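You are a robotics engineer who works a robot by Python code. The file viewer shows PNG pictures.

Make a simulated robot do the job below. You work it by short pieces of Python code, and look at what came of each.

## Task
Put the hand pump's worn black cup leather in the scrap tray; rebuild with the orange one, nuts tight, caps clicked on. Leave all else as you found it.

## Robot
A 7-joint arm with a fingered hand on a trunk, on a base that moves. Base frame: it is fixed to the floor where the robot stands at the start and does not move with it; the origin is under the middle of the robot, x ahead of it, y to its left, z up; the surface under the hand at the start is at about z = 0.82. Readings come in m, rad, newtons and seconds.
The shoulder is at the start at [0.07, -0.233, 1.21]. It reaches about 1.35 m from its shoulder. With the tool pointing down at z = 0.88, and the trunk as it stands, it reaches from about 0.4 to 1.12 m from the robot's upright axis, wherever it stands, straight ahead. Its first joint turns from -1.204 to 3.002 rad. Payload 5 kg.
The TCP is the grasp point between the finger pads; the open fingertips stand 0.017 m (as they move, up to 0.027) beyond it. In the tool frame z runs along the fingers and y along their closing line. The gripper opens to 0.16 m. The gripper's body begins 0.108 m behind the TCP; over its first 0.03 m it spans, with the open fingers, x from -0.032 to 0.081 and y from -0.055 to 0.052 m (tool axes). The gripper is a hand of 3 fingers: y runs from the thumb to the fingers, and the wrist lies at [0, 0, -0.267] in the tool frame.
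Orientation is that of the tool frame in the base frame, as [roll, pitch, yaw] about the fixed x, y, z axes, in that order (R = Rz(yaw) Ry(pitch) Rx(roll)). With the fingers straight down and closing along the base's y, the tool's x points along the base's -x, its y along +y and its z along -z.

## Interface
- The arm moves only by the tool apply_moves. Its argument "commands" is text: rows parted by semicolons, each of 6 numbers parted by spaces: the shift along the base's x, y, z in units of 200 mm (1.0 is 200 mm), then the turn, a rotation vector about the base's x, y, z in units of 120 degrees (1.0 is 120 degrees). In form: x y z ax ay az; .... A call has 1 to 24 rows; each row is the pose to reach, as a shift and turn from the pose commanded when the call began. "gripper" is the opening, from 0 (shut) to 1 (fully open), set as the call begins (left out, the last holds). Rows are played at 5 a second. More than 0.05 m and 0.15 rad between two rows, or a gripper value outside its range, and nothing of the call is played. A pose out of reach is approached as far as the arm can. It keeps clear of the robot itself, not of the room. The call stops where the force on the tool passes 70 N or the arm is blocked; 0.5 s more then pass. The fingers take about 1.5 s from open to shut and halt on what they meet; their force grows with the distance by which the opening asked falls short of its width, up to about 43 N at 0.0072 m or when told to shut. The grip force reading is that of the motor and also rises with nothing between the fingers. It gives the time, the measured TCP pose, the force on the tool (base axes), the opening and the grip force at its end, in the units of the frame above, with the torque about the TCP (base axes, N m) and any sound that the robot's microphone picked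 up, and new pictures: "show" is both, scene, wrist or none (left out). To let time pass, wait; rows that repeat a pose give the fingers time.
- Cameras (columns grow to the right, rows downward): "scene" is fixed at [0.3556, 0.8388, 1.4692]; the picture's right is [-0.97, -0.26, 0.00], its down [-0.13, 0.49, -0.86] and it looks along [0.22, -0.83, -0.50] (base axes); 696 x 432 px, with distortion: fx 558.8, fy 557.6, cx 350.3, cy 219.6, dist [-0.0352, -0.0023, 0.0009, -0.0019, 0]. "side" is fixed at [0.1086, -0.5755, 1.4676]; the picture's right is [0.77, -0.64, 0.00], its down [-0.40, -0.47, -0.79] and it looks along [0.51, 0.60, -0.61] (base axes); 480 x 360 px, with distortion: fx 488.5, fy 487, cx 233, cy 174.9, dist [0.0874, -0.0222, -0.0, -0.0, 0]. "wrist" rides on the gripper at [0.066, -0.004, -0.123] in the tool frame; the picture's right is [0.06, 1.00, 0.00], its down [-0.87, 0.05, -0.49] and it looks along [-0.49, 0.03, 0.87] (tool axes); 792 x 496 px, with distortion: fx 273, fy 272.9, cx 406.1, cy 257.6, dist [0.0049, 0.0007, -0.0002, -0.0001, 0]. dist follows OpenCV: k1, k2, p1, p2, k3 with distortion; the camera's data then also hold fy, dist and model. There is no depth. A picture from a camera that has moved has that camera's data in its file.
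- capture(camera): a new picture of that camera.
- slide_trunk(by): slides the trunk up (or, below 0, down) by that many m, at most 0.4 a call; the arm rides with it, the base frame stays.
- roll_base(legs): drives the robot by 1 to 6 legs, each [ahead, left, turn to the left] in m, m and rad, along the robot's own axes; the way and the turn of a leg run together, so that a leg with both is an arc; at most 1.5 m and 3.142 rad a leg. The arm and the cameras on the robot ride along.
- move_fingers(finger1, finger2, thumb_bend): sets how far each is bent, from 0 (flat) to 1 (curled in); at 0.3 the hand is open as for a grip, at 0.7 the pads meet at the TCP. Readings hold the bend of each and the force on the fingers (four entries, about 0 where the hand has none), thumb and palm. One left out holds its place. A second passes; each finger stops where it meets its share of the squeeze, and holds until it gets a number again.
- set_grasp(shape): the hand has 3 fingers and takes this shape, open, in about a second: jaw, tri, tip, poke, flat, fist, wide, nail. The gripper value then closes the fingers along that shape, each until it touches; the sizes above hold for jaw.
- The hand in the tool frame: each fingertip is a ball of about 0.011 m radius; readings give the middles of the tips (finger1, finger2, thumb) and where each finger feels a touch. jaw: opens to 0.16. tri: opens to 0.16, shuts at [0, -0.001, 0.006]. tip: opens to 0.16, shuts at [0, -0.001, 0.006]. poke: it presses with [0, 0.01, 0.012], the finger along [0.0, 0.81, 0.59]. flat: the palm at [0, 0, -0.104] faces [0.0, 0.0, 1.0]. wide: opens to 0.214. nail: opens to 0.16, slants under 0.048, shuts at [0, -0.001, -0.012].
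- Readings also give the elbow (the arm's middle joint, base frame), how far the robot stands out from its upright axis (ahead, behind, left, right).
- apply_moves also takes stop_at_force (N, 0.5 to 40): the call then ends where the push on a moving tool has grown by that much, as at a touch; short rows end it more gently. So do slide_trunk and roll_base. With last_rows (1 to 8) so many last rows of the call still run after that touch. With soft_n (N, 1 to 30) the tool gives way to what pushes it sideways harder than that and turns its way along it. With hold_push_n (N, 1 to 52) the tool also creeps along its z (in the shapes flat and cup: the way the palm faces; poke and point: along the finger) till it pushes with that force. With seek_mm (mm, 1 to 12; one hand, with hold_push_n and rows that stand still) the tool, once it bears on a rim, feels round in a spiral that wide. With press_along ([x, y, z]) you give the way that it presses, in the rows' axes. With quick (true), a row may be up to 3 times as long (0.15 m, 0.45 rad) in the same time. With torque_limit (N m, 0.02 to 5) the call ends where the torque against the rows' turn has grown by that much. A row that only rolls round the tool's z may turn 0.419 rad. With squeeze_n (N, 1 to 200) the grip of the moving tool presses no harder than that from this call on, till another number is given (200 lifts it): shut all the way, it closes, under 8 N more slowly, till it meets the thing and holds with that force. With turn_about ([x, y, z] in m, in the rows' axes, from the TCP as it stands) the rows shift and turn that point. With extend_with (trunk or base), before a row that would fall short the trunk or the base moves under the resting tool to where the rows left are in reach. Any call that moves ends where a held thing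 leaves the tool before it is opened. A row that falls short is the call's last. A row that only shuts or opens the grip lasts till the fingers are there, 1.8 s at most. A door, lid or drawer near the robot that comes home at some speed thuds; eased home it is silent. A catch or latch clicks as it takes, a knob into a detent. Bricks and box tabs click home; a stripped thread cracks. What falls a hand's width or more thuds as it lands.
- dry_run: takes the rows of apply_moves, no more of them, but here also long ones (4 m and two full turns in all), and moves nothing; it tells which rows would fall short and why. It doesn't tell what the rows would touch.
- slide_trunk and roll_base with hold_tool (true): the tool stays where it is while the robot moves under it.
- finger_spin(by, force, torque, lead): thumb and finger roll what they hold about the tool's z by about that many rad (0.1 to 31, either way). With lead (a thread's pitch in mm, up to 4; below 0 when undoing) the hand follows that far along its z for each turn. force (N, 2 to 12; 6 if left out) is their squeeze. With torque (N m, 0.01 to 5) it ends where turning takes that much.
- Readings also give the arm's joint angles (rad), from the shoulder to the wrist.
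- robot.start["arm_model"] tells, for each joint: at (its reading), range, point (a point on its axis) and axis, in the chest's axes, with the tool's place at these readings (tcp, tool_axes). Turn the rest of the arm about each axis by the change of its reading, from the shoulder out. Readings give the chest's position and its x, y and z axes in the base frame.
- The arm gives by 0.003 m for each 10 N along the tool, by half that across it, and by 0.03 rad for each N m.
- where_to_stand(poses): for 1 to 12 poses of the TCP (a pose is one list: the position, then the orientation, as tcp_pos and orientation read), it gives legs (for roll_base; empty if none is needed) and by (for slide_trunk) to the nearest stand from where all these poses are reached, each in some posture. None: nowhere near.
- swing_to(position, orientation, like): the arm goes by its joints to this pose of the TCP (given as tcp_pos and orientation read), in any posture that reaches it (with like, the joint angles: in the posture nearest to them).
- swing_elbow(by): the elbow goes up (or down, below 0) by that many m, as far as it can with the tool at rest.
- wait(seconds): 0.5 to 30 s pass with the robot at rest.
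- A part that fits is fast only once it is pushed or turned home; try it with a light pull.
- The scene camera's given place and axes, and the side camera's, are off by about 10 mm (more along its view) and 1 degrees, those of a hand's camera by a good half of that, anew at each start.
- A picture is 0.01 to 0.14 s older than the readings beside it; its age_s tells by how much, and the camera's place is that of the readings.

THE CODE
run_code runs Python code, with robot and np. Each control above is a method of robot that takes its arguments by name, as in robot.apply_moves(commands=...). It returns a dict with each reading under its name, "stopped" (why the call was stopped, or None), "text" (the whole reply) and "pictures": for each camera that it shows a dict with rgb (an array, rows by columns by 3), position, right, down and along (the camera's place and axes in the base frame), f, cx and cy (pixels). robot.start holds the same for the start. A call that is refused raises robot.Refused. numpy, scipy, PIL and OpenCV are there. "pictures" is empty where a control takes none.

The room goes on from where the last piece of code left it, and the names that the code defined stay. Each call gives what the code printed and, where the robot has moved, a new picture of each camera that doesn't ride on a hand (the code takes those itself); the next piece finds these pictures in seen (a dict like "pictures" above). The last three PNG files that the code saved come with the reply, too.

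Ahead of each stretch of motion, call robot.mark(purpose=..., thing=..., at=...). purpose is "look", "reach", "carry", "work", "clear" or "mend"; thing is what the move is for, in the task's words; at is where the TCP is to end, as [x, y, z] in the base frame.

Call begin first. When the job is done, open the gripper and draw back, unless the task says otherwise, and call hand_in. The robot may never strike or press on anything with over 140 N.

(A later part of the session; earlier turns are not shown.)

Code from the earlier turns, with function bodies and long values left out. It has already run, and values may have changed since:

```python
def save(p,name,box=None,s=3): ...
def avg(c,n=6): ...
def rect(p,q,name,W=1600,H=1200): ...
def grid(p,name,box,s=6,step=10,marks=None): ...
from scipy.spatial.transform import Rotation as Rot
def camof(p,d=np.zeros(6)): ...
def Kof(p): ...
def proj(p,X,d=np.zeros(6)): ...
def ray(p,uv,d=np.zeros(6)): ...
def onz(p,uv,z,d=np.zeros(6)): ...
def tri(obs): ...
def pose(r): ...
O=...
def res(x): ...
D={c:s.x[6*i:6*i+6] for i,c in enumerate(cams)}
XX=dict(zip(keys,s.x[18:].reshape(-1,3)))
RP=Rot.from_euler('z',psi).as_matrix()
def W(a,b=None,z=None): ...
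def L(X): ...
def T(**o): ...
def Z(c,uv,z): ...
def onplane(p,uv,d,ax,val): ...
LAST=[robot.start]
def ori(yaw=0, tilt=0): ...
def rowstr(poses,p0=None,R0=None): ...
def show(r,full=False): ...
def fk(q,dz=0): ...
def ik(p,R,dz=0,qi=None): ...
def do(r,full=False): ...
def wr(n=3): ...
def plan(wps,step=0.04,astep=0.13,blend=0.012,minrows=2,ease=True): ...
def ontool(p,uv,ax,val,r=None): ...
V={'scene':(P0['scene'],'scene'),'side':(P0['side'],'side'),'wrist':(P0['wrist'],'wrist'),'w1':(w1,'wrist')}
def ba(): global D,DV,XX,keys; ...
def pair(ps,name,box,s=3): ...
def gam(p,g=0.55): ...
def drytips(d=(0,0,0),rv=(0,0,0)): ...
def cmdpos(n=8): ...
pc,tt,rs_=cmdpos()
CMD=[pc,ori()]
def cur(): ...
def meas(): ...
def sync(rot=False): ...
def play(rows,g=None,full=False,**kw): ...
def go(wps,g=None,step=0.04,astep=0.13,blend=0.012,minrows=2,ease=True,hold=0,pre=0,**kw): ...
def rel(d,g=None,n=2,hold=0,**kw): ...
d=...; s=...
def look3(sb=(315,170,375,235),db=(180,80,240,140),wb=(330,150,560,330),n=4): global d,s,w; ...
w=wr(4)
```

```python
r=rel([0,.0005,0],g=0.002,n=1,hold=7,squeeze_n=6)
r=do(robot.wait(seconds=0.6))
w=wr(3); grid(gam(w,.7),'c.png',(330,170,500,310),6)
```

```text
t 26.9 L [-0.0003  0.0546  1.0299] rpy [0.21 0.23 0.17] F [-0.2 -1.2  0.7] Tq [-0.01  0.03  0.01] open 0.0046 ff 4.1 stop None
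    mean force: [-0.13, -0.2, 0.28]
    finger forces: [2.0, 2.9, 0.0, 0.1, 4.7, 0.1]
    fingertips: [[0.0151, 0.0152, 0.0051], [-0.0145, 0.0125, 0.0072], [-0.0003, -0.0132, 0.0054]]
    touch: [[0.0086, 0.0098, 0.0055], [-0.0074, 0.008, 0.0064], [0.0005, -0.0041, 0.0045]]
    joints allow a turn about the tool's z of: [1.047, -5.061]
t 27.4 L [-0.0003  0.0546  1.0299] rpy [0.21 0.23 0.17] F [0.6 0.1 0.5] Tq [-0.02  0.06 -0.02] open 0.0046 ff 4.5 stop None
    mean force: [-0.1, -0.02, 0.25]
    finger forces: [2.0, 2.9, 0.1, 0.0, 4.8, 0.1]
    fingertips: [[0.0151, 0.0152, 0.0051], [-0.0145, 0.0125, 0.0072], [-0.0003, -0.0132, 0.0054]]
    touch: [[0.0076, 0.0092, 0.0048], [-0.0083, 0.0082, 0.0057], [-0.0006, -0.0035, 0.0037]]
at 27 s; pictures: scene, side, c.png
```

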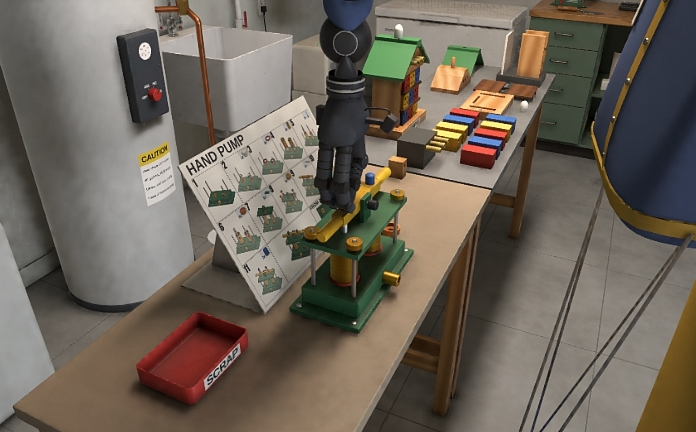

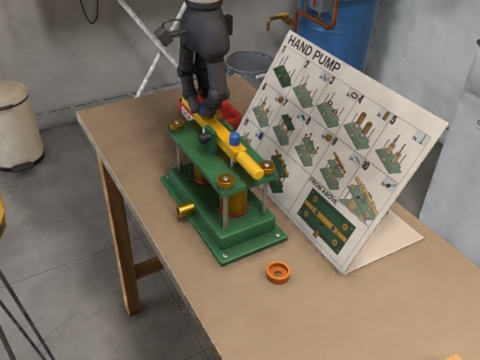

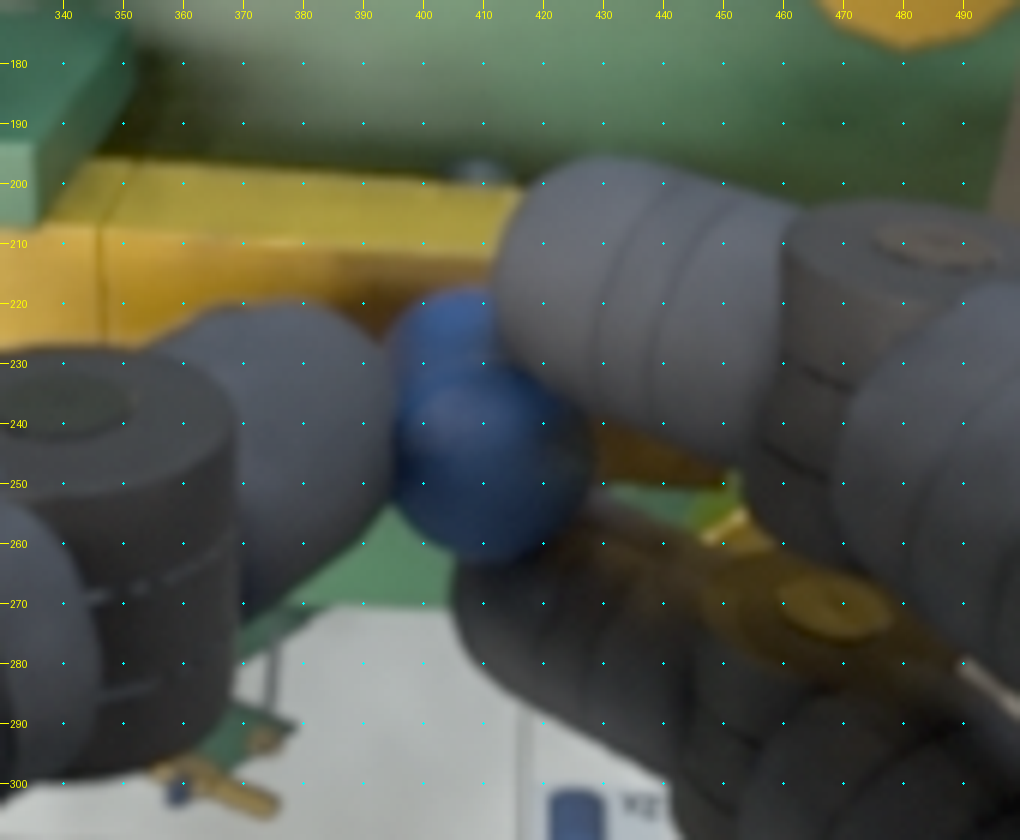

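```python
robot.mark(purpose='carry',thing='left blue cap',at=list(W(.03,.30,.845)))
r=rel([0,0,.022],n=4,stop_at_force=6)
w=wr(3); grid(gam(w,.7),'a.png',(330,170,500,310),6)
if not r['stopped'] and r['finger forces'][4]>2:
    r=go([(W(0,.06,1.07),None),(W(.02,.25,1.06),None),(W(.03,.30,.98),None),(W(.03,.30,.851),None)],step=0.04,blend=0.02)
    w=wr(3); grid(gam(w,.7),'b.png',(330,170,500,310),6)
    s=avg('scene',4);save(s,'c.png',(200,250,400,432),4)
```

```text
t 28.7 L [0.0005 0.0543 1.053 ] rpy [0.32 0.23 0.17] F [ 0.5 -0.7  0.3] Tq [-0.01 -0.03 -0.04] open 0.0046 ff 4.1 stop None
    finger forces: [2.2, 2.9, 0.1, 0.0, 4.6, 0.0]
    fingertips: [[0.0151, 0.0152, 0.0051], [-0.0145, 0.0125, 0.0072], [-0.0003, -0.0132, 0.0054]]
    touch: [[0.0085, 0.0094, 0.005], [-0.0081, 0.0089, 0.0062], [0.0001, -0.0039, 0.0039]]
    joints allow a turn about the tool's z of: [1.047, -5.061]
t 32.5 L [0.0307 0.3006 0.8501] rpy [0.15 0.06 0.  ] F [ 0.2  0.5 -0.3] Tq [-0.03  0.   -0.03] open 0.0047 ff 4.3 stop None
    finger forces: [2.8, 2.8, 0.1, 0.0, 4.4, 0.1]
    fingertips: [[0.0151, 0.0152, 0.0051], [-0.0145, 0.0125, 0.0072], [-0.0003, -0.0132, 0.0054]]
    touch: [[0.0076, 0.0089, 0.0049], [-0.0082, 0.0089, 0.0067], [0.0, -0.0033, 0.0034]]
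    joints allow a turn about the tool's z of: [1.222, -5.061]
at 33 s; pictures: scene, side, a.png, b.png, c.png
```

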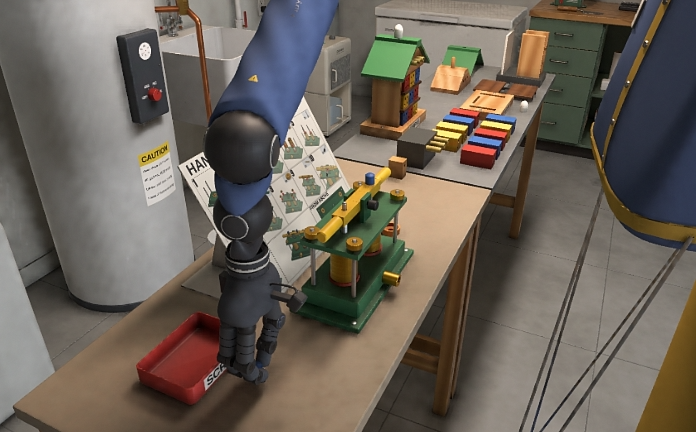

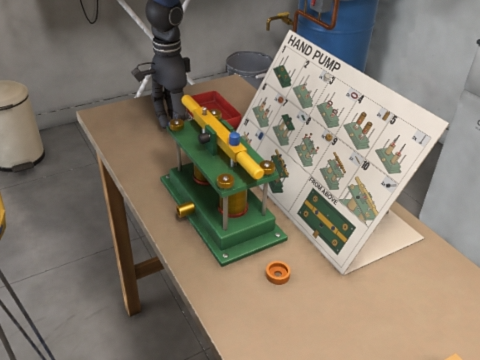

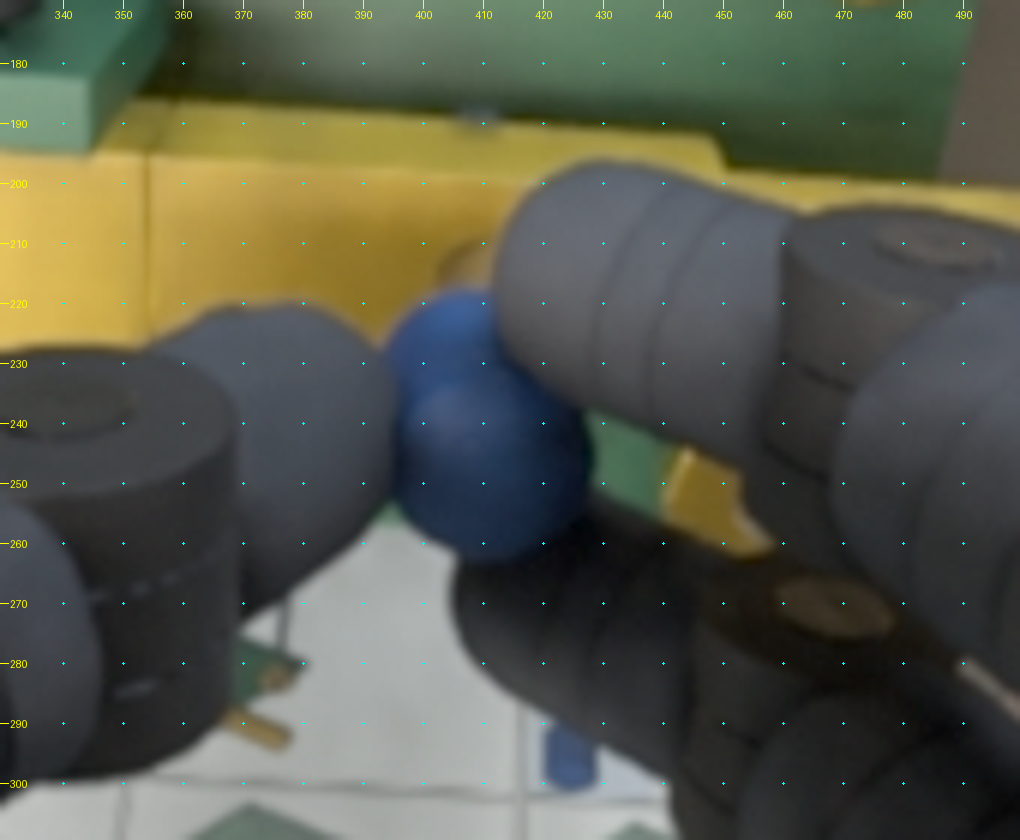

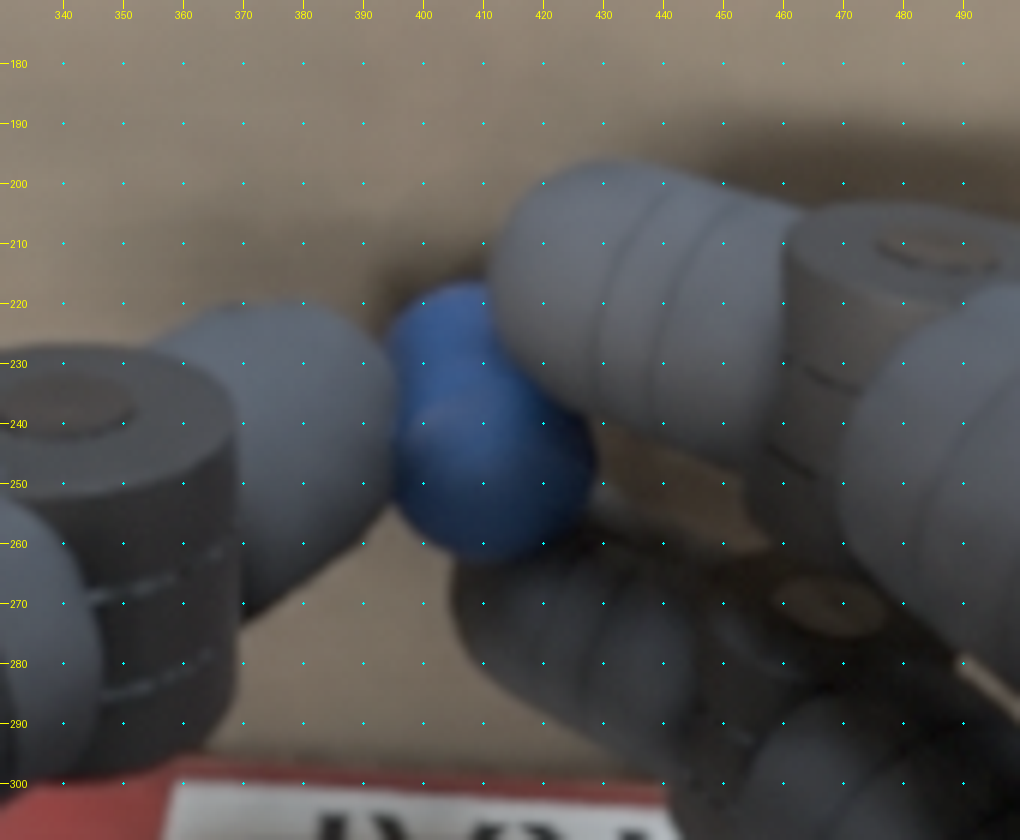

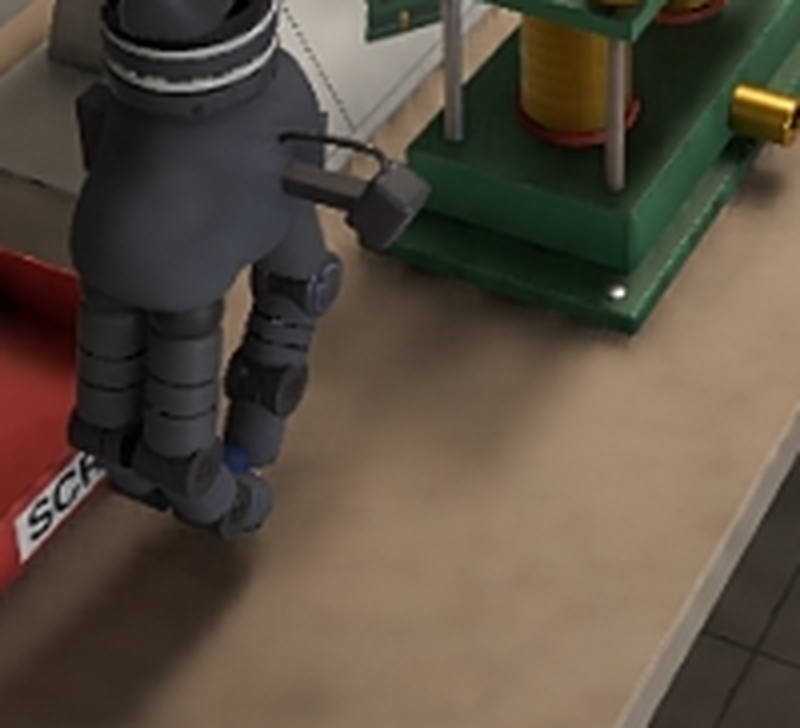

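```python
r=rel([0,0,-.012],n=10,stop_at_force=2)
w=wr(3); grid(gam(w,.7),'b.png',(330,170,500,310),6)
```

```text
t 35.4 L [0.0293 0.2995 0.8386] rpy [0.15 0.06 0.  ] F [-0.2  0.2  1.6] Tq [0.04 0.01 0.  ] open 0.0047 ff 4.1 stop stopped in row 10: the force on the tool changed by as much as was asked; the commanded pose now lies on the row's line, as far along as the tool got
    finger forces: [2.7, 3.7, 0.0, 0.1, 4.7, 0.0]
    fingertips: [[0.0151, 0.0152, 0.0051], [-0.0145, 0.0125, 0.0072], [-0.0003, -0.0132, 0.0054]]
    touch: [[0.0094, 0.0083, 0.0048], [-0.0091, 0.0096, 0.0092], [-0.0005, -0.004, 0.0049]]
    joints allow a turn about the tool's z of: [1.222, -5.061]
    stopped in row 10: the force on the tool changed by as much as was asked; the commanded pose now lies on the row's line, as far along as the tool got
    cmd [0.0299 0.3    0.8392]
at 35 s; pictures: scene, side, b.png
```

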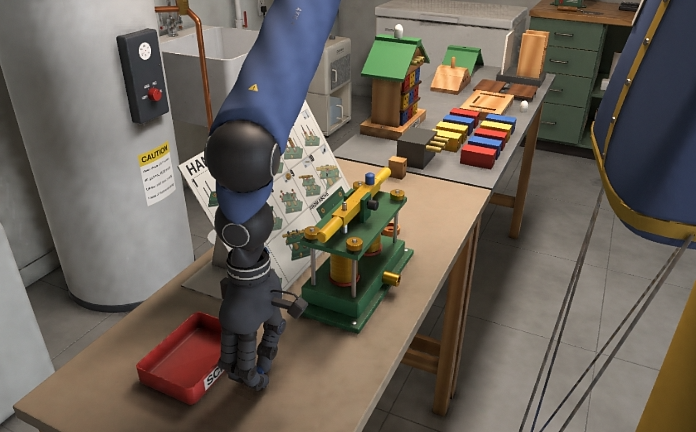

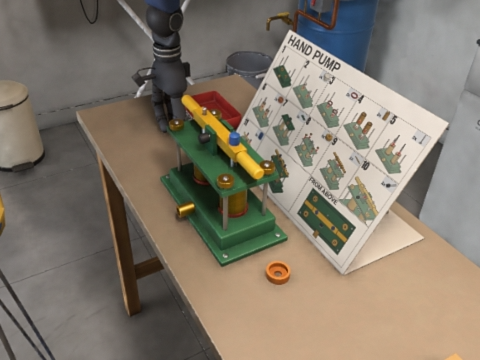

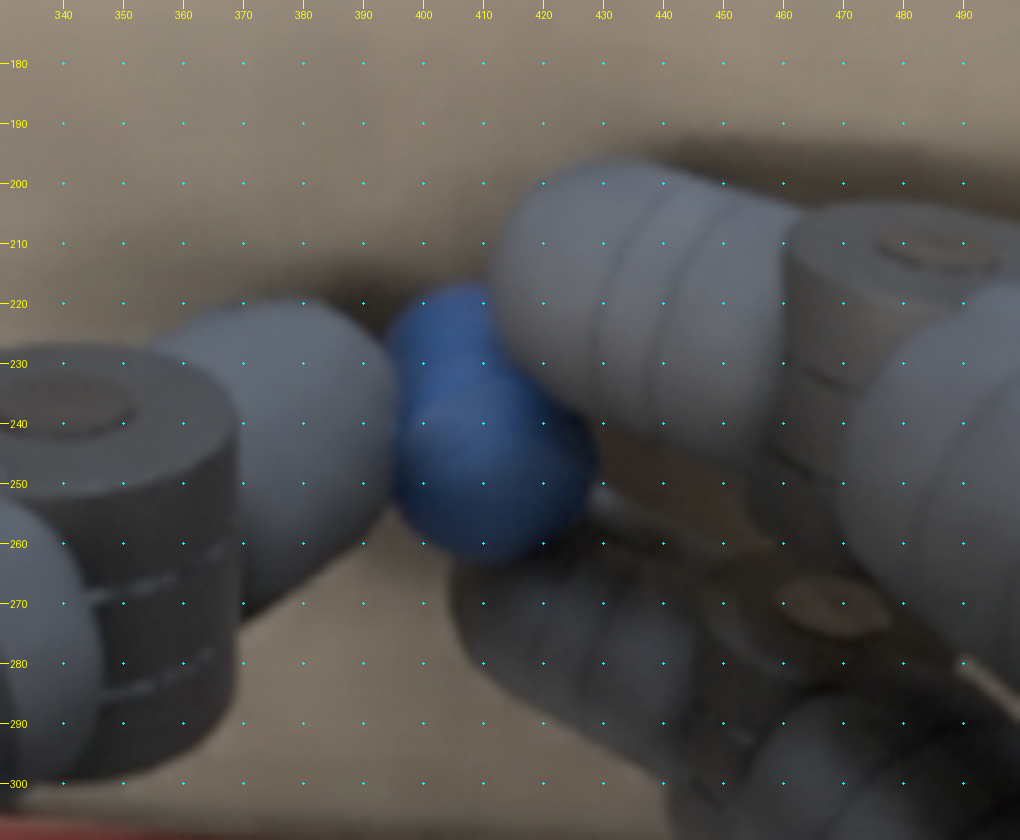

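```python
PUT={'capL':cur()}
robot.mark(purpose='clear',thing='left blue cap',at=list(W(.03,.30,.90)))
r=go([(W(.03,.30,.88),None)],g=0.03,pre=3,step=0.02)
wcapL=wr(3); grid(gam(wcapL,.7),'b.png',(330,150,500,290),5)
robot.mark(purpose='reach',thing='right blue cap',at=list(W(0,-.056,1.030)))
r=go([(W(.025,.28,1.0),None),(W(.01,.2,1.075),None),(W(0,-.04,1.075),None),(W(0,-.056,1.062),None)],step=0.045,blend=0.015)
w6=wr(5);s=avg('scene',5)
grid(gam(w6,.8),'a.png',(300,80,660,300),4,marks=proj(w6,[W(0,b,z) for b in(.055,-.055) for z in(1.0105,1.0288)]+[XX[k] for k in ['NL','NR','FL','FR']],D['wrist']))
grid(gam(s,.8),'c.png',(300,170,410,260),9)
```

```text
t 38.1 L [0.03   0.3006 0.8815] rpy [ 0.15 -0.06  0.  ] F [-0.5  0.5 -0.3] Tq [-0.02  0.01 -0.03] open 0.0315 ff 0.2 stop None
    finger forces: [0.0, 0.1, 0.0, 0.0, 0.0, 0.0]
    fingertips: [[0.0147, 0.0251, 0.0063], [-0.015, 0.0257, 0.0061], [0.0001, -0.0265, 0.0053]]
    joints allow a turn about the tool's z of: [1.222, -5.061]
t 41.8 L [-0.0003 -0.0543  1.0602] rpy [0.15 0.06 0.  ] F [ 1.  -0.2  0.7] Tq [0.01 0.02 0.03] open 0.0314 ff 0.2 stop None
    finger forces: [0.1, 0.1, 0.1, 0.0, 0.0, 0.0]
    fingertips: [[0.0147, 0.0251, 0.0063], [-0.015, 0.0257, 0.0061], [0.0001, -0.0265, 0.0053]]
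    joints allow a turn about the tool's z of: [1.047, -4.887]
at 42 s; pictures: scene, side, b.png, a.png, c.png
```

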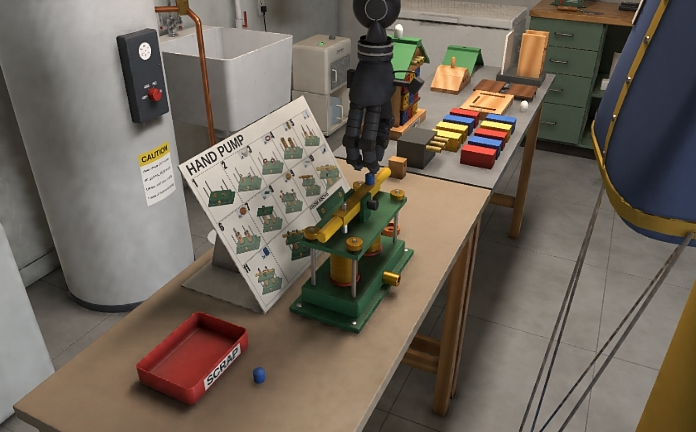

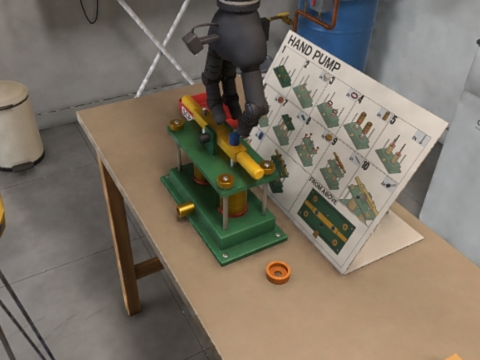

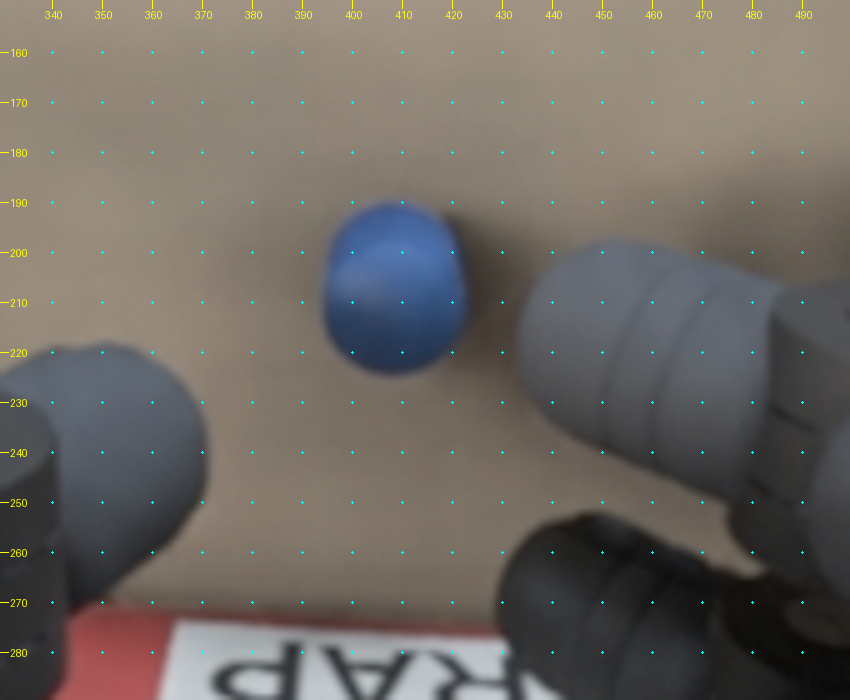

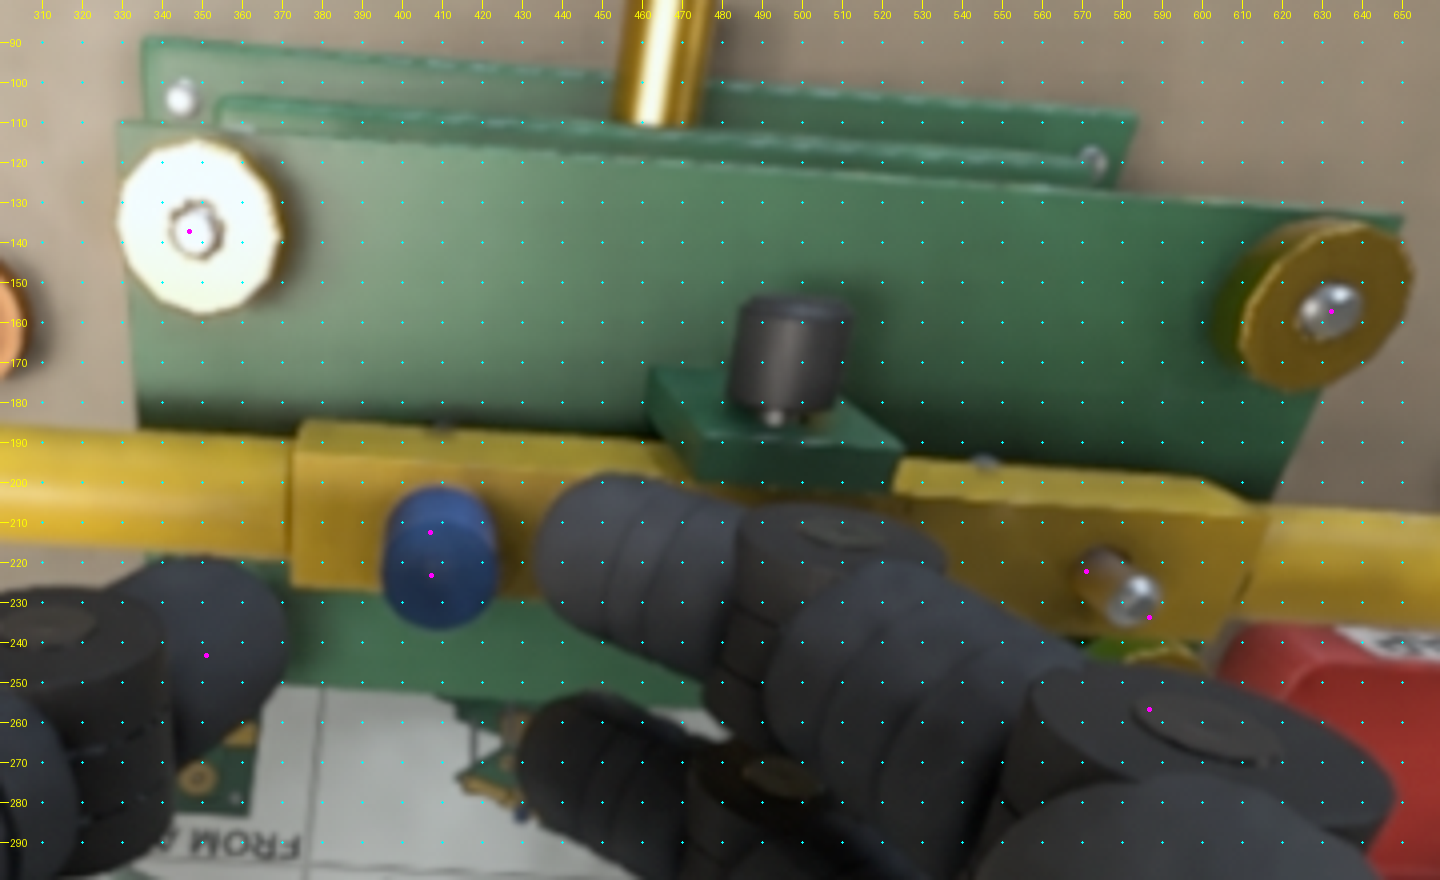

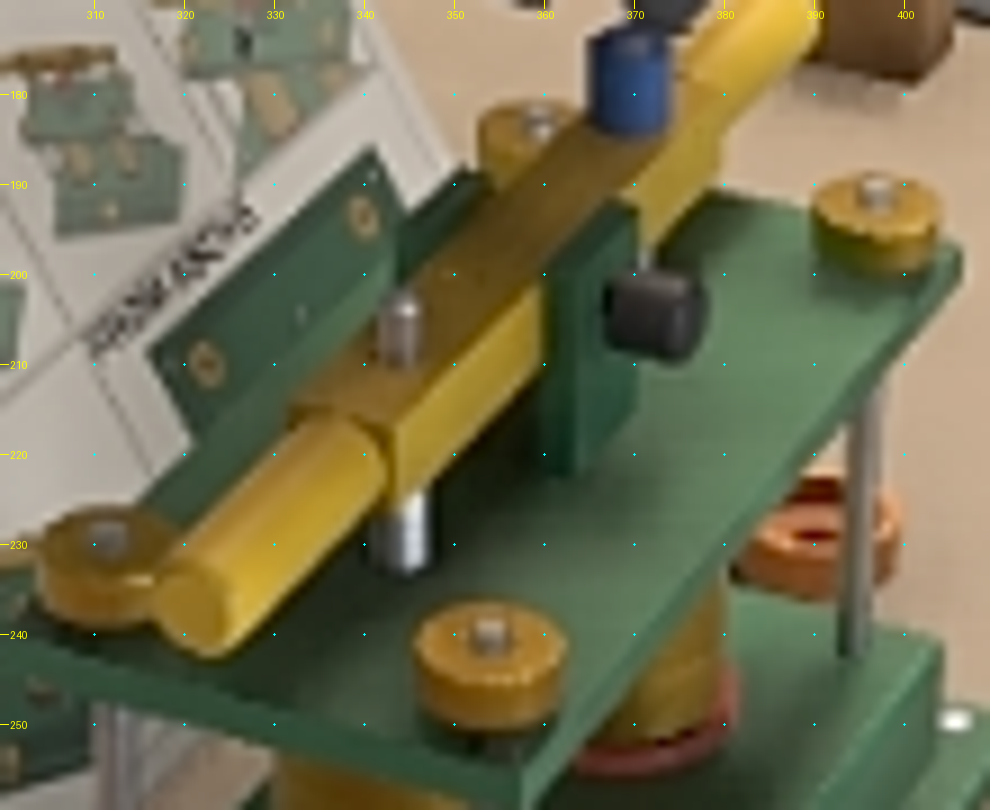

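```python
r=go([(W(0,-.0568,1.030),None)],step=0.014)
r=rel([0,0,0],g=0.001,n=1,hold=6,squeeze_n=10)
ff=r['finger forces']
if min(ff[0],ff[1],ff[4])>1.5 and min(r['fingertips'][0][1],r['fingertips'][1][1])>0.009:
    robot.mark(purpose='work',thing='right blue cap (pull off)',at=list(W(0,-.0568,1.05)))
    r=rel([0,0,.008],n=3,stop_at_force=25)
w=wr(3); grid(gam(w,.7),'b.png',(330,170,500,310),6)
```

```text
t 43.1 L [-0.0017 -0.0565  1.0289] rpy [0.15 0.06 0.  ] F [ 0.2 -0.6  0.8] Tq [-0.04  0.    0.02] open 0.0314 ff 0.0 stop None
    finger forces: [0.0, 0.0, 0.1, 0.1, 1.1, 0.0]
    fingertips: [[0.0147, 0.0251, 0.0063], [-0.015, 0.0257, 0.0061], [0.0001, -0.0265, 0.0053]]
    touch: [-, -, [-0.0005, -0.0301, 0.0187]]
    joints allow a turn about the tool's z of: [1.047, -4.887]
t 46.2 L [-0.0017 -0.0567  1.0288] rpy [0.15 0.06 0.  ] F [ 0.8 -0.3 -0.8] Tq [ 0.03  0.01 -0.04] open 0.0069 ff 10.5 stop None
    mean force: [0.0, -0.14, 0.07]
    finger forces: [3.5, 3.9, 0.0, 0.0, 7.5, 0.1]
    fingertips: [[0.016, 0.013, 0.0057], [-0.0155, 0.0148, 0.0056], [-0.0001, -0.0131, 0.0039]]
    touch: [[0.0063, 0.0093, 0.0041], [-0.0081, 0.0119, 0.0048], [-0.001, -0.0034, 0.0053]]
    joints allow a turn about the tool's z of: [1.047, -4.887]
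t 47.4 L [-0.0002 -0.0568  1.0387] rpy [0.15 0.06 0.  ] F [ 0.3 -0.7  0.1] Tq [-0.06  0.04 -0.02] open 0.0057 ff 10.2 stop None
    finger forces: [4.2, 4.9, 0.0, 0.0, 7.2, 0.0]
    fingertips: [[0.0148, 0.0116, 0.0056], [-0.0154, 0.016, 0.0056], [0.0003, -0.012, 0.0054]]
    touch: [[0.0069, 0.0091, 0.0047], [-0.0087, 0.0112, 0.0054], [-0.0011, -0.0031, 0.0054]]
    joints allow a turn about the tool's z of: [1.047, -4.887]
    heard: pop
at 47 s; pictures: scene, side, b.png
```

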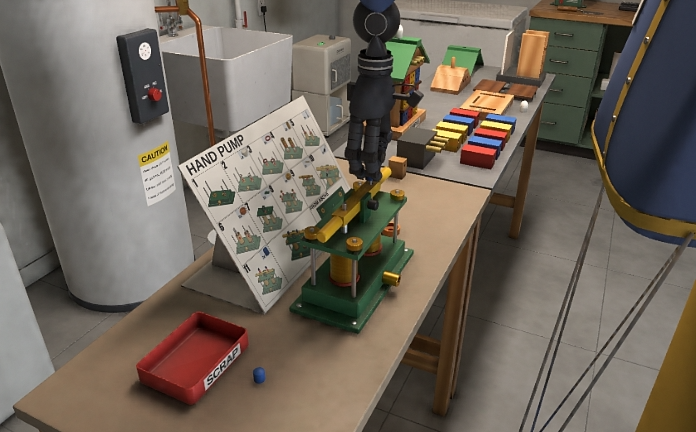

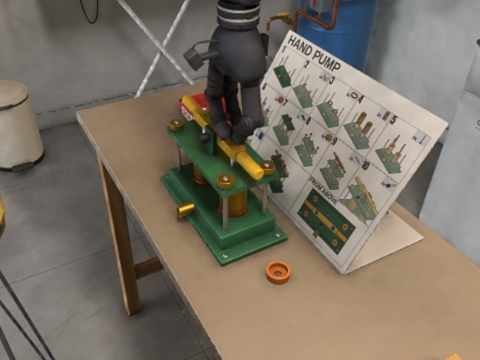

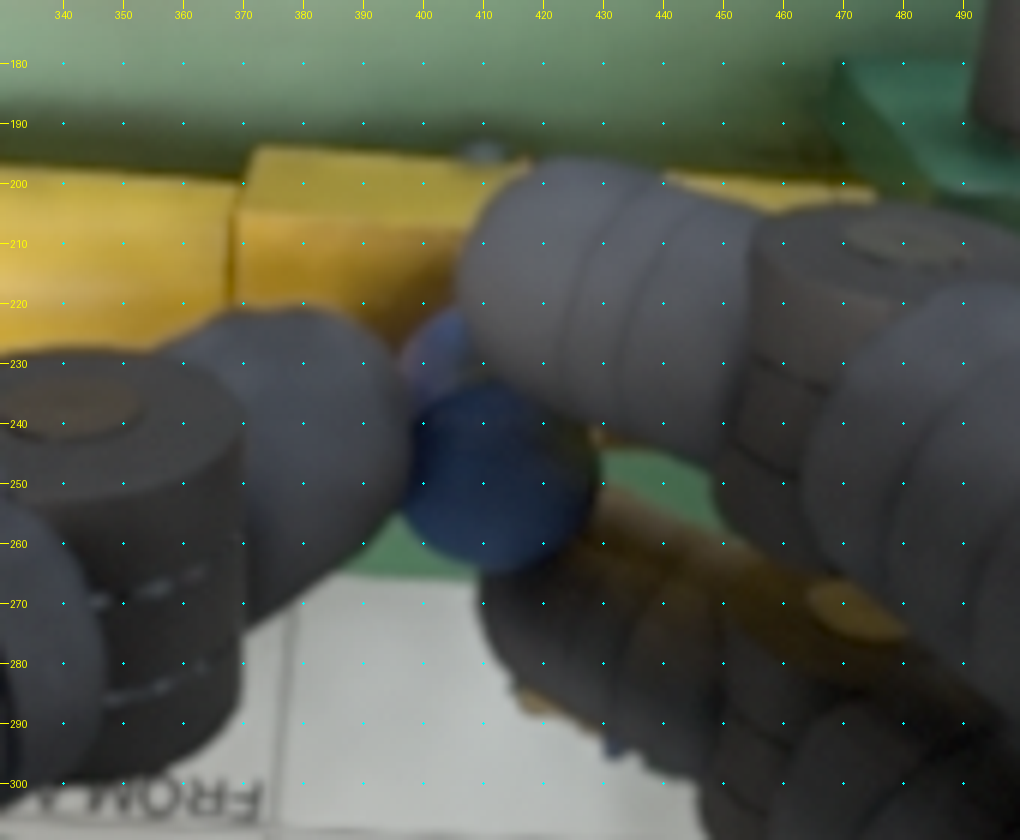

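```python
robot.mark(purpose='carry',thing='right blue cap',at=list(W(.05,-.30,.839)))
r=go([(W(0,-.0568,1.07),None),(W(.04,-.26,1.06),None),(W(.05,-.30,.98),None),(W(.05,-.30,.8445),None)],step=0.04,blend=0.008,squeeze_n=7)
if r['finger forces'][4]>2 and not r['stopped']:
    r=rel([0,0,-.007],n=6,stop_at_force=2)
w=wr(3); grid(gam(w,.7),'b.png',(330,170,500,310),6)
```

```text
t 50.7 L [ 0.0504 -0.3005  0.845 ] rpy [0.03 0.06 0.  ] F [ 0.7  0.7 -0.6] Tq [ 0.03 -0.   -0.02] open 0.0047 ff 7.1 stop None
    finger forces: [4.0, 5.0, 0.0, 0.0, 5.7, 0.1]
    fingertips: [[0.0148, 0.0116, 0.0056], [-0.0147, 0.0159, 0.0054], [0.0001, -0.0119, 0.0048]]
    touch: [[0.0074, 0.0092, 0.0053], [-0.0076, 0.0111, 0.0054], [-0.0017, -0.0025, 0.0054]]
    joints allow a turn about the tool's z of: [1.745, -4.363]
t 52.5 L [ 0.0486 -0.3008  0.8384] rpy [0.15 0.06 0.  ] F [-0.3  0.9  1.5] Tq [-0.03  0.06  0.01] open 0.0049 ff 6.5 stop stopped in row 6: the force on the tool changed by as much as was asked; the commanded pose now lies on the row's line, as far along as the tool got
    finger forces: [3.8, 5.5, 0.0, 0.1, 7.2, 0.0]
    fingertips: [[0.0148, 0.0116, 0.0056], [-0.0153, 0.0164, 0.0057], [0.0001, -0.0119, 0.0048]]
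    touch: [[0.0068, 0.0097, 0.0046], [-0.0083, 0.0107, 0.0055], [-0.0004, -0.0052, 0.0067]]
    joints allow a turn about the tool's z of: [1.745, -4.363]
    stopped in row 6: the force on the tool changed by as much as was asked; the commanded pose now lies on the row's line, as far along as the tool got
    cmd [ 0.0501 -0.3     0.8389]
at 52 s; pictures: scene, side, b.png
```

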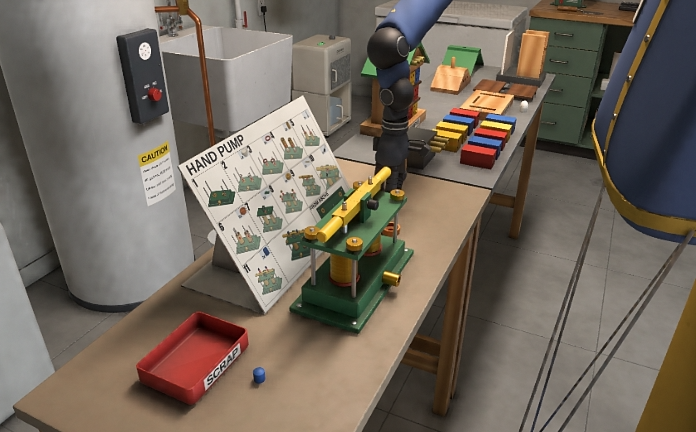

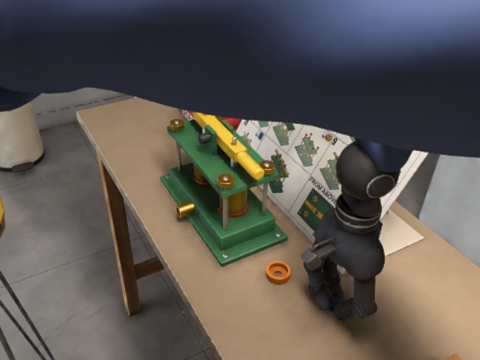

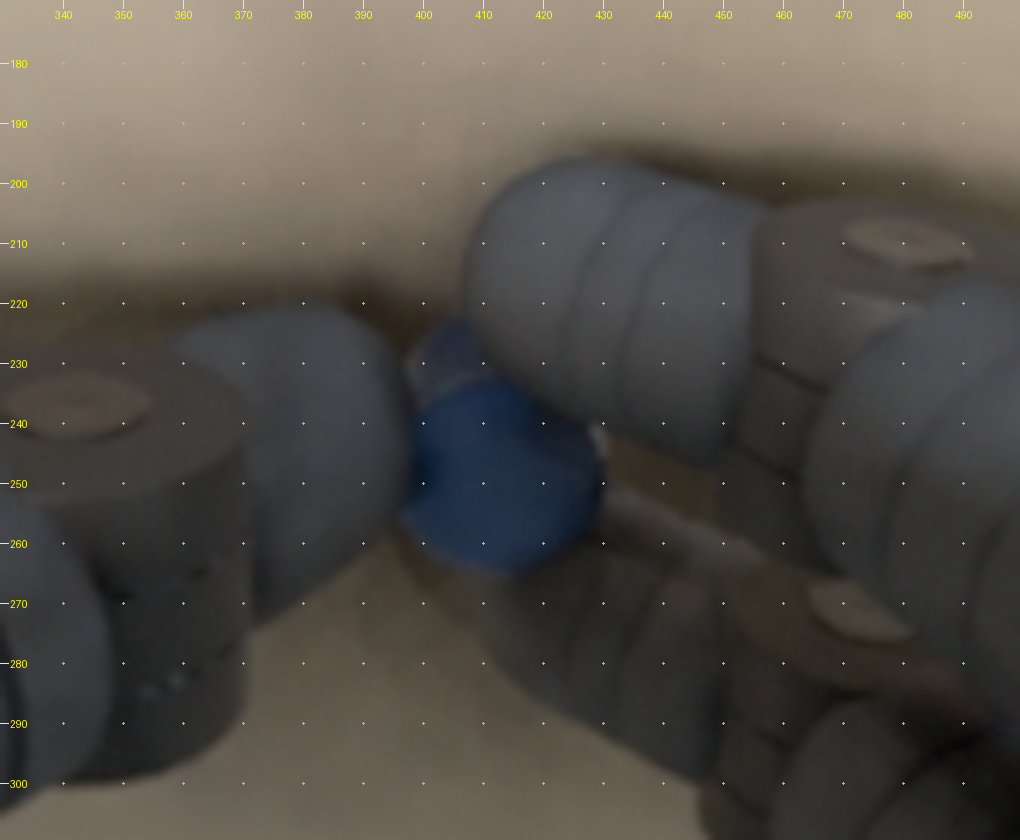

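```python
PUT['capR']=cur()
for k,uv in dict(NR=(347.7,137.5),NL=(633,157.5),scNR=(344.8,104),scNL=(572.3,120),plNR=(328.5,109.5),plNL=(650.5,133.5),bNR=(335,88.7),bNL=(584,108.3)).items(): O[k]['w6']=uv
V['w6']=(w6,'wrist')
# table height from touch: cap L stands on it
ba()
s=avg('scene',6)
def cyl(p0,p1,r,n=24):
    p0=np.array(p0,float);p1=np.array(p1,float);ax=p1-p0;ax/=np.linalg.norm(ax);u=np.cross(ax,[.3,.5,.81]);u/=np.linalg.norm(u);v=np.cross(ax,u)
    th=np.linspace(0,2*np.pi,n,endpoint=False);ring=r*(np.outer(np.cos(th),u)+np.outer(np.sin(th),v));return np.r_[p0+ring,p1+ring]
pin=cyl(W(-.0365,.0005,1.0015),W(-.0215,.0005,1.0015),.0076)
grid(gam(w6,.7),'a.png',(450,140,540,210),12,marks=proj(w6,pin,D['wrist']))
grid(gam(s,.6),'b.png',(355,185,390,225),24,marks=proj(s,pin,D['scene']))
d=avg('side',6);grid(gam(d,.6),'c.png',(190,120,225,158),24,marks=proj(d,pin,D['side']))
```

```text
{'scene': array([-0.0005, -0.0025, -0.0115, -0.0012,  0.0129, -0.0092]), 'side': array([ 0.0009,  0.0005, -0.0104,  0.    ,  0.0061, -0.0078]), 'wrist': array([-0.0004,  0.0005,  0.0059, -0.0068, -0.004 , -0.0019])} 31.135006154058463
{'wrist': array([ 0.0001,  0.    ,  0.    , -0.0003, -0.0007,  0.0005]), 'w1': array([-0.    , -0.    , -0.    ,  0.0001,  0.0005, -0.0004]), 'w6': array([-0.0001, -0.    ,  0.    ,  0.0001,  0.0001, -0.0001])}
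NL [-0.0394  0.098   0.983 ] [[-0.0, -0.2], [0.1, 0.1], [-0.1, 0.1], [0.2, -0.1], [-0.0, -0.0]]
FL [0.0397 0.0979 0.9829] [[0.1, -0.4], [-0.4, -0.2], [-0.4, 0.2], [0.2, -0.1]]
NR [-0.0399 -0.0974  0.9831] [[-0.0, 0.4], [0.4, 0.0], [-0.3, 0.1], [0.4, -0.3], [-0.1, 0.0]]
FR [ 0.0394 -0.0976  0.983 ] [[-0.1, -0.3], [0.3, -0.6], [-0.3, -0.2], [0.2, -0.2]]
capL [-0.0002  0.0553  1.029 ] [[0.2, 0.2], [-0.2, -0.1], [-0.4, -0.0], [0.1, 0.1]]
capR [-0.0002 -0.0542  1.0281] [[0.3, 1.0], [0.2, 0.0], [0.5, -0.3], [-0.2, 0.4]]
scNL [-0.0564  0.128   0.8363] [[0.1, -0.5], [0.2, 0.4], [-0.4, 1.6], [1.0, -0.8], [-0.0, 0.0]]
scNR [-0.0567 -0.1262  0.8363] [[-0.2, 0.1], [0.1, 0.2], [-0.1, 2.1], [-0.4, -0.1], [0.5, -0.5]]
shTL [0.2537 0.1651 1.085 ] [[-0.5, -0.2], [-0.3, -0.2], [-0.3, -0.4]]
shBL [0.1039 0.1654 0.8247] [[-0.1, -0.0], [-0.0, -0.1]]
shBR [ 0.1035 -0.2531  0.8267] [[-0.2, 0.0], [-1.6, -0.9], [0.8, 0.7]]
cup [ 0.0056 -0.1984  0.8361] [[-0.2, -0.1], [-0.1, 0.1]]
plNL [-0.0541  0.114   0.9686] [[0.6, -0.3], [0.3, 0.6], [0.4, 0.4], [0.0, 0.1], [0.0, -0.2]]
plNR [-0.0546 -0.1128  0.9673] [[0.4, 0.4], [-0.5, -0.1], [0.7, -0.2], [-0.2, 0.1], [-0.3, 0.4]]
bNR [-0.0698 -0.137   0.8335] [[-0.0, -0.1], [-0.3, 0.3], [0.4, 0.0], [-0.5, 0.2], [0.2, 0.1]]
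bNL [-0.0686  0.1385  0.8329] [[0.3, 0.3], [0.1, -0.5], [0.1, -0.3], [-0.1, 0.3], [-0.0, -0.1]]
at 52 s; pictures: a.png, b.png, c.png
```

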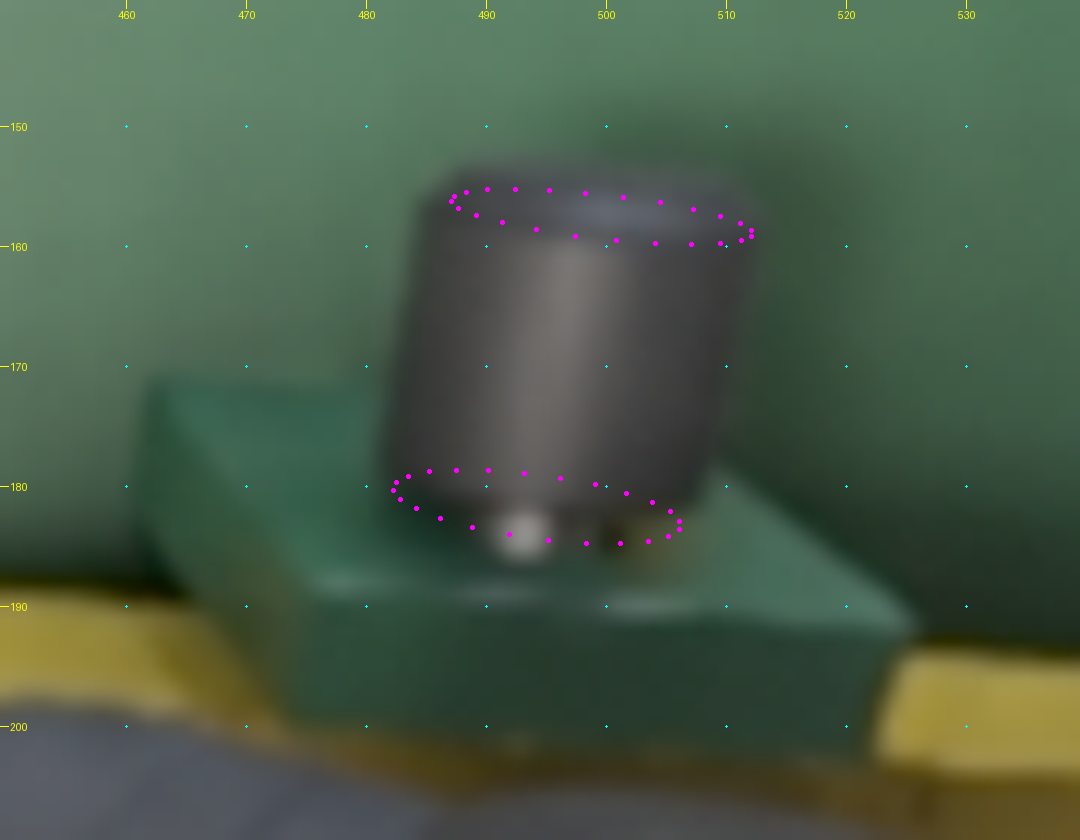

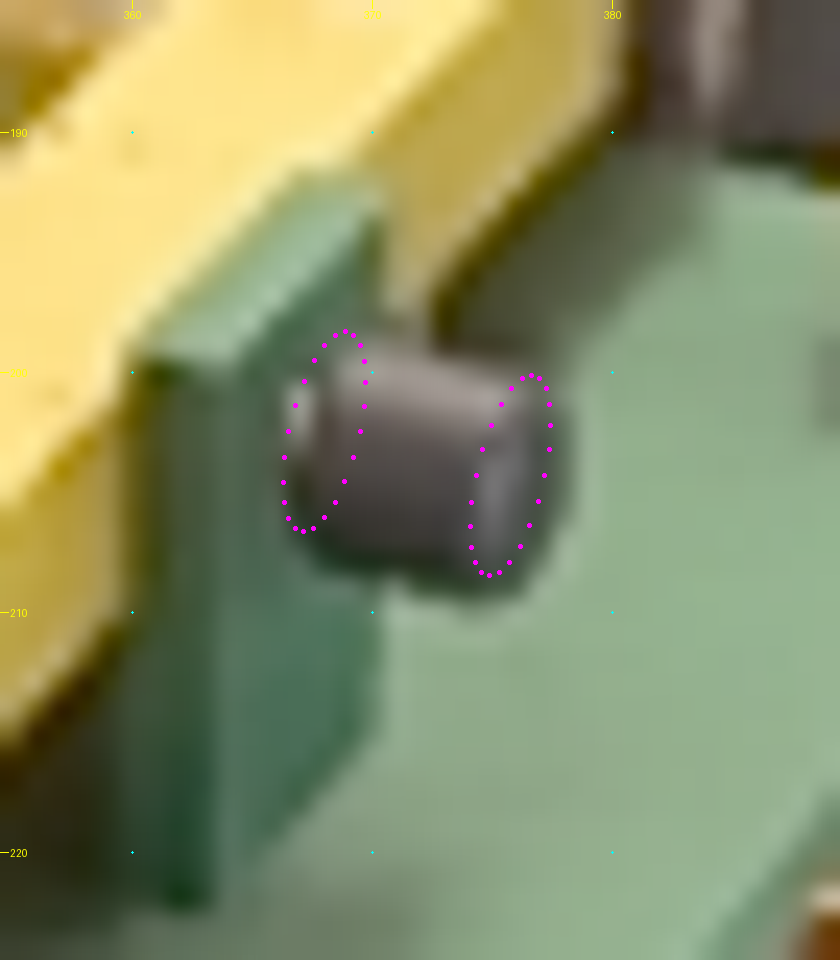

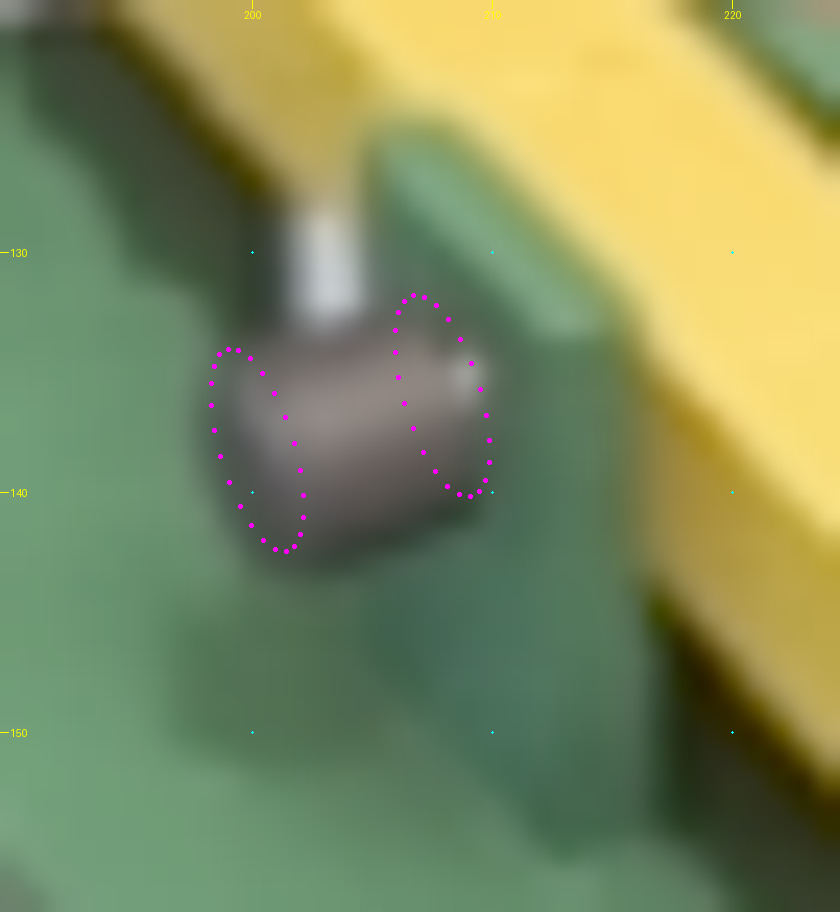

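```python
robot.mark(purpose='clear',thing='right blue cap',at=list(W(.05,-.30,.90)))
p,R=cur()
r=play([(p+[0,0,.0005],R)]*3+plan([(W(.05,-.30,.88),None)],step=0.02),g=0.027)
wcapR=wr(3); grid(gam(wcapR,.7),'b.png',(330,150,500,290),5)
def tcp_for(X,R,off): return np.array(X)-R@np.array(off)
Rpin=ori(24); PINOFF=np.array([-.0075,-.0003,.0085])
Tpin=tcp_for(W(-.0322,0,1.000),Rpin,PINOFF);print(L(Tpin))
robot.mark(purpose='reach',thing='pivot pin',at=list(Tpin))
r=go([(W(.03,-.27,1.0),ori(8)),(W(-.02,-.19,1.07),ori(16)),(Tpin+[0,-.01,.06],Rpin),(Tpin+[0,0,.028],Rpin)],step=0.045,blend=0.015)
w7=wr(5)
pin=cyl(W(-.0375,0,1.000),W(-.023,0,1.000),.0085)
grid(gam(w7,.7),'a.png',(320,150,520,330),6,marks=proj(w7,pin,D['wrist']))
```

```text
t 55.0 L [ 0.0505 -0.3005  0.8814] rpy [ 0.26 -0.06  0.  ] F [-0.5  0.7 -0.5] Tq [-0.02 -0.01 -0.03] open 0.0262 ff 0.0 stop None
    finger forces: [0.1, 0.0, 0.1, 0.1, 0.0, 0.1]
    fingertips: [[0.0147, 0.0242, 0.0069], [-0.0153, 0.024, 0.0073], [-0.0003, -0.024, 0.005]]
    joints allow a turn about the tool's z of: [1.571, -4.363]
[-0.0392 -0.0028  1.0085]
t 57.9 L [-0.0369 -0.0015  1.0361] rpy [ 0.09 -0.17 24.02] F [0.2 0.7 0. ] Tq [ 0.03 -0.03 -0.02] open 0.0262 ff 0.2 stop None
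    finger forces: [0.0, 0.0, 0.0, 0.1, 0.0, 0.0]
    fingertips: [[0.0147, 0.0242, 0.0069], [-0.0153, 0.024, 0.0073], [-0.0002, -0.0267, 0.005]]
    joints allow a turn about the tool's z of: [1.396, -4.712]
at 58 s; pictures: scene, side, b.png, a.png
```

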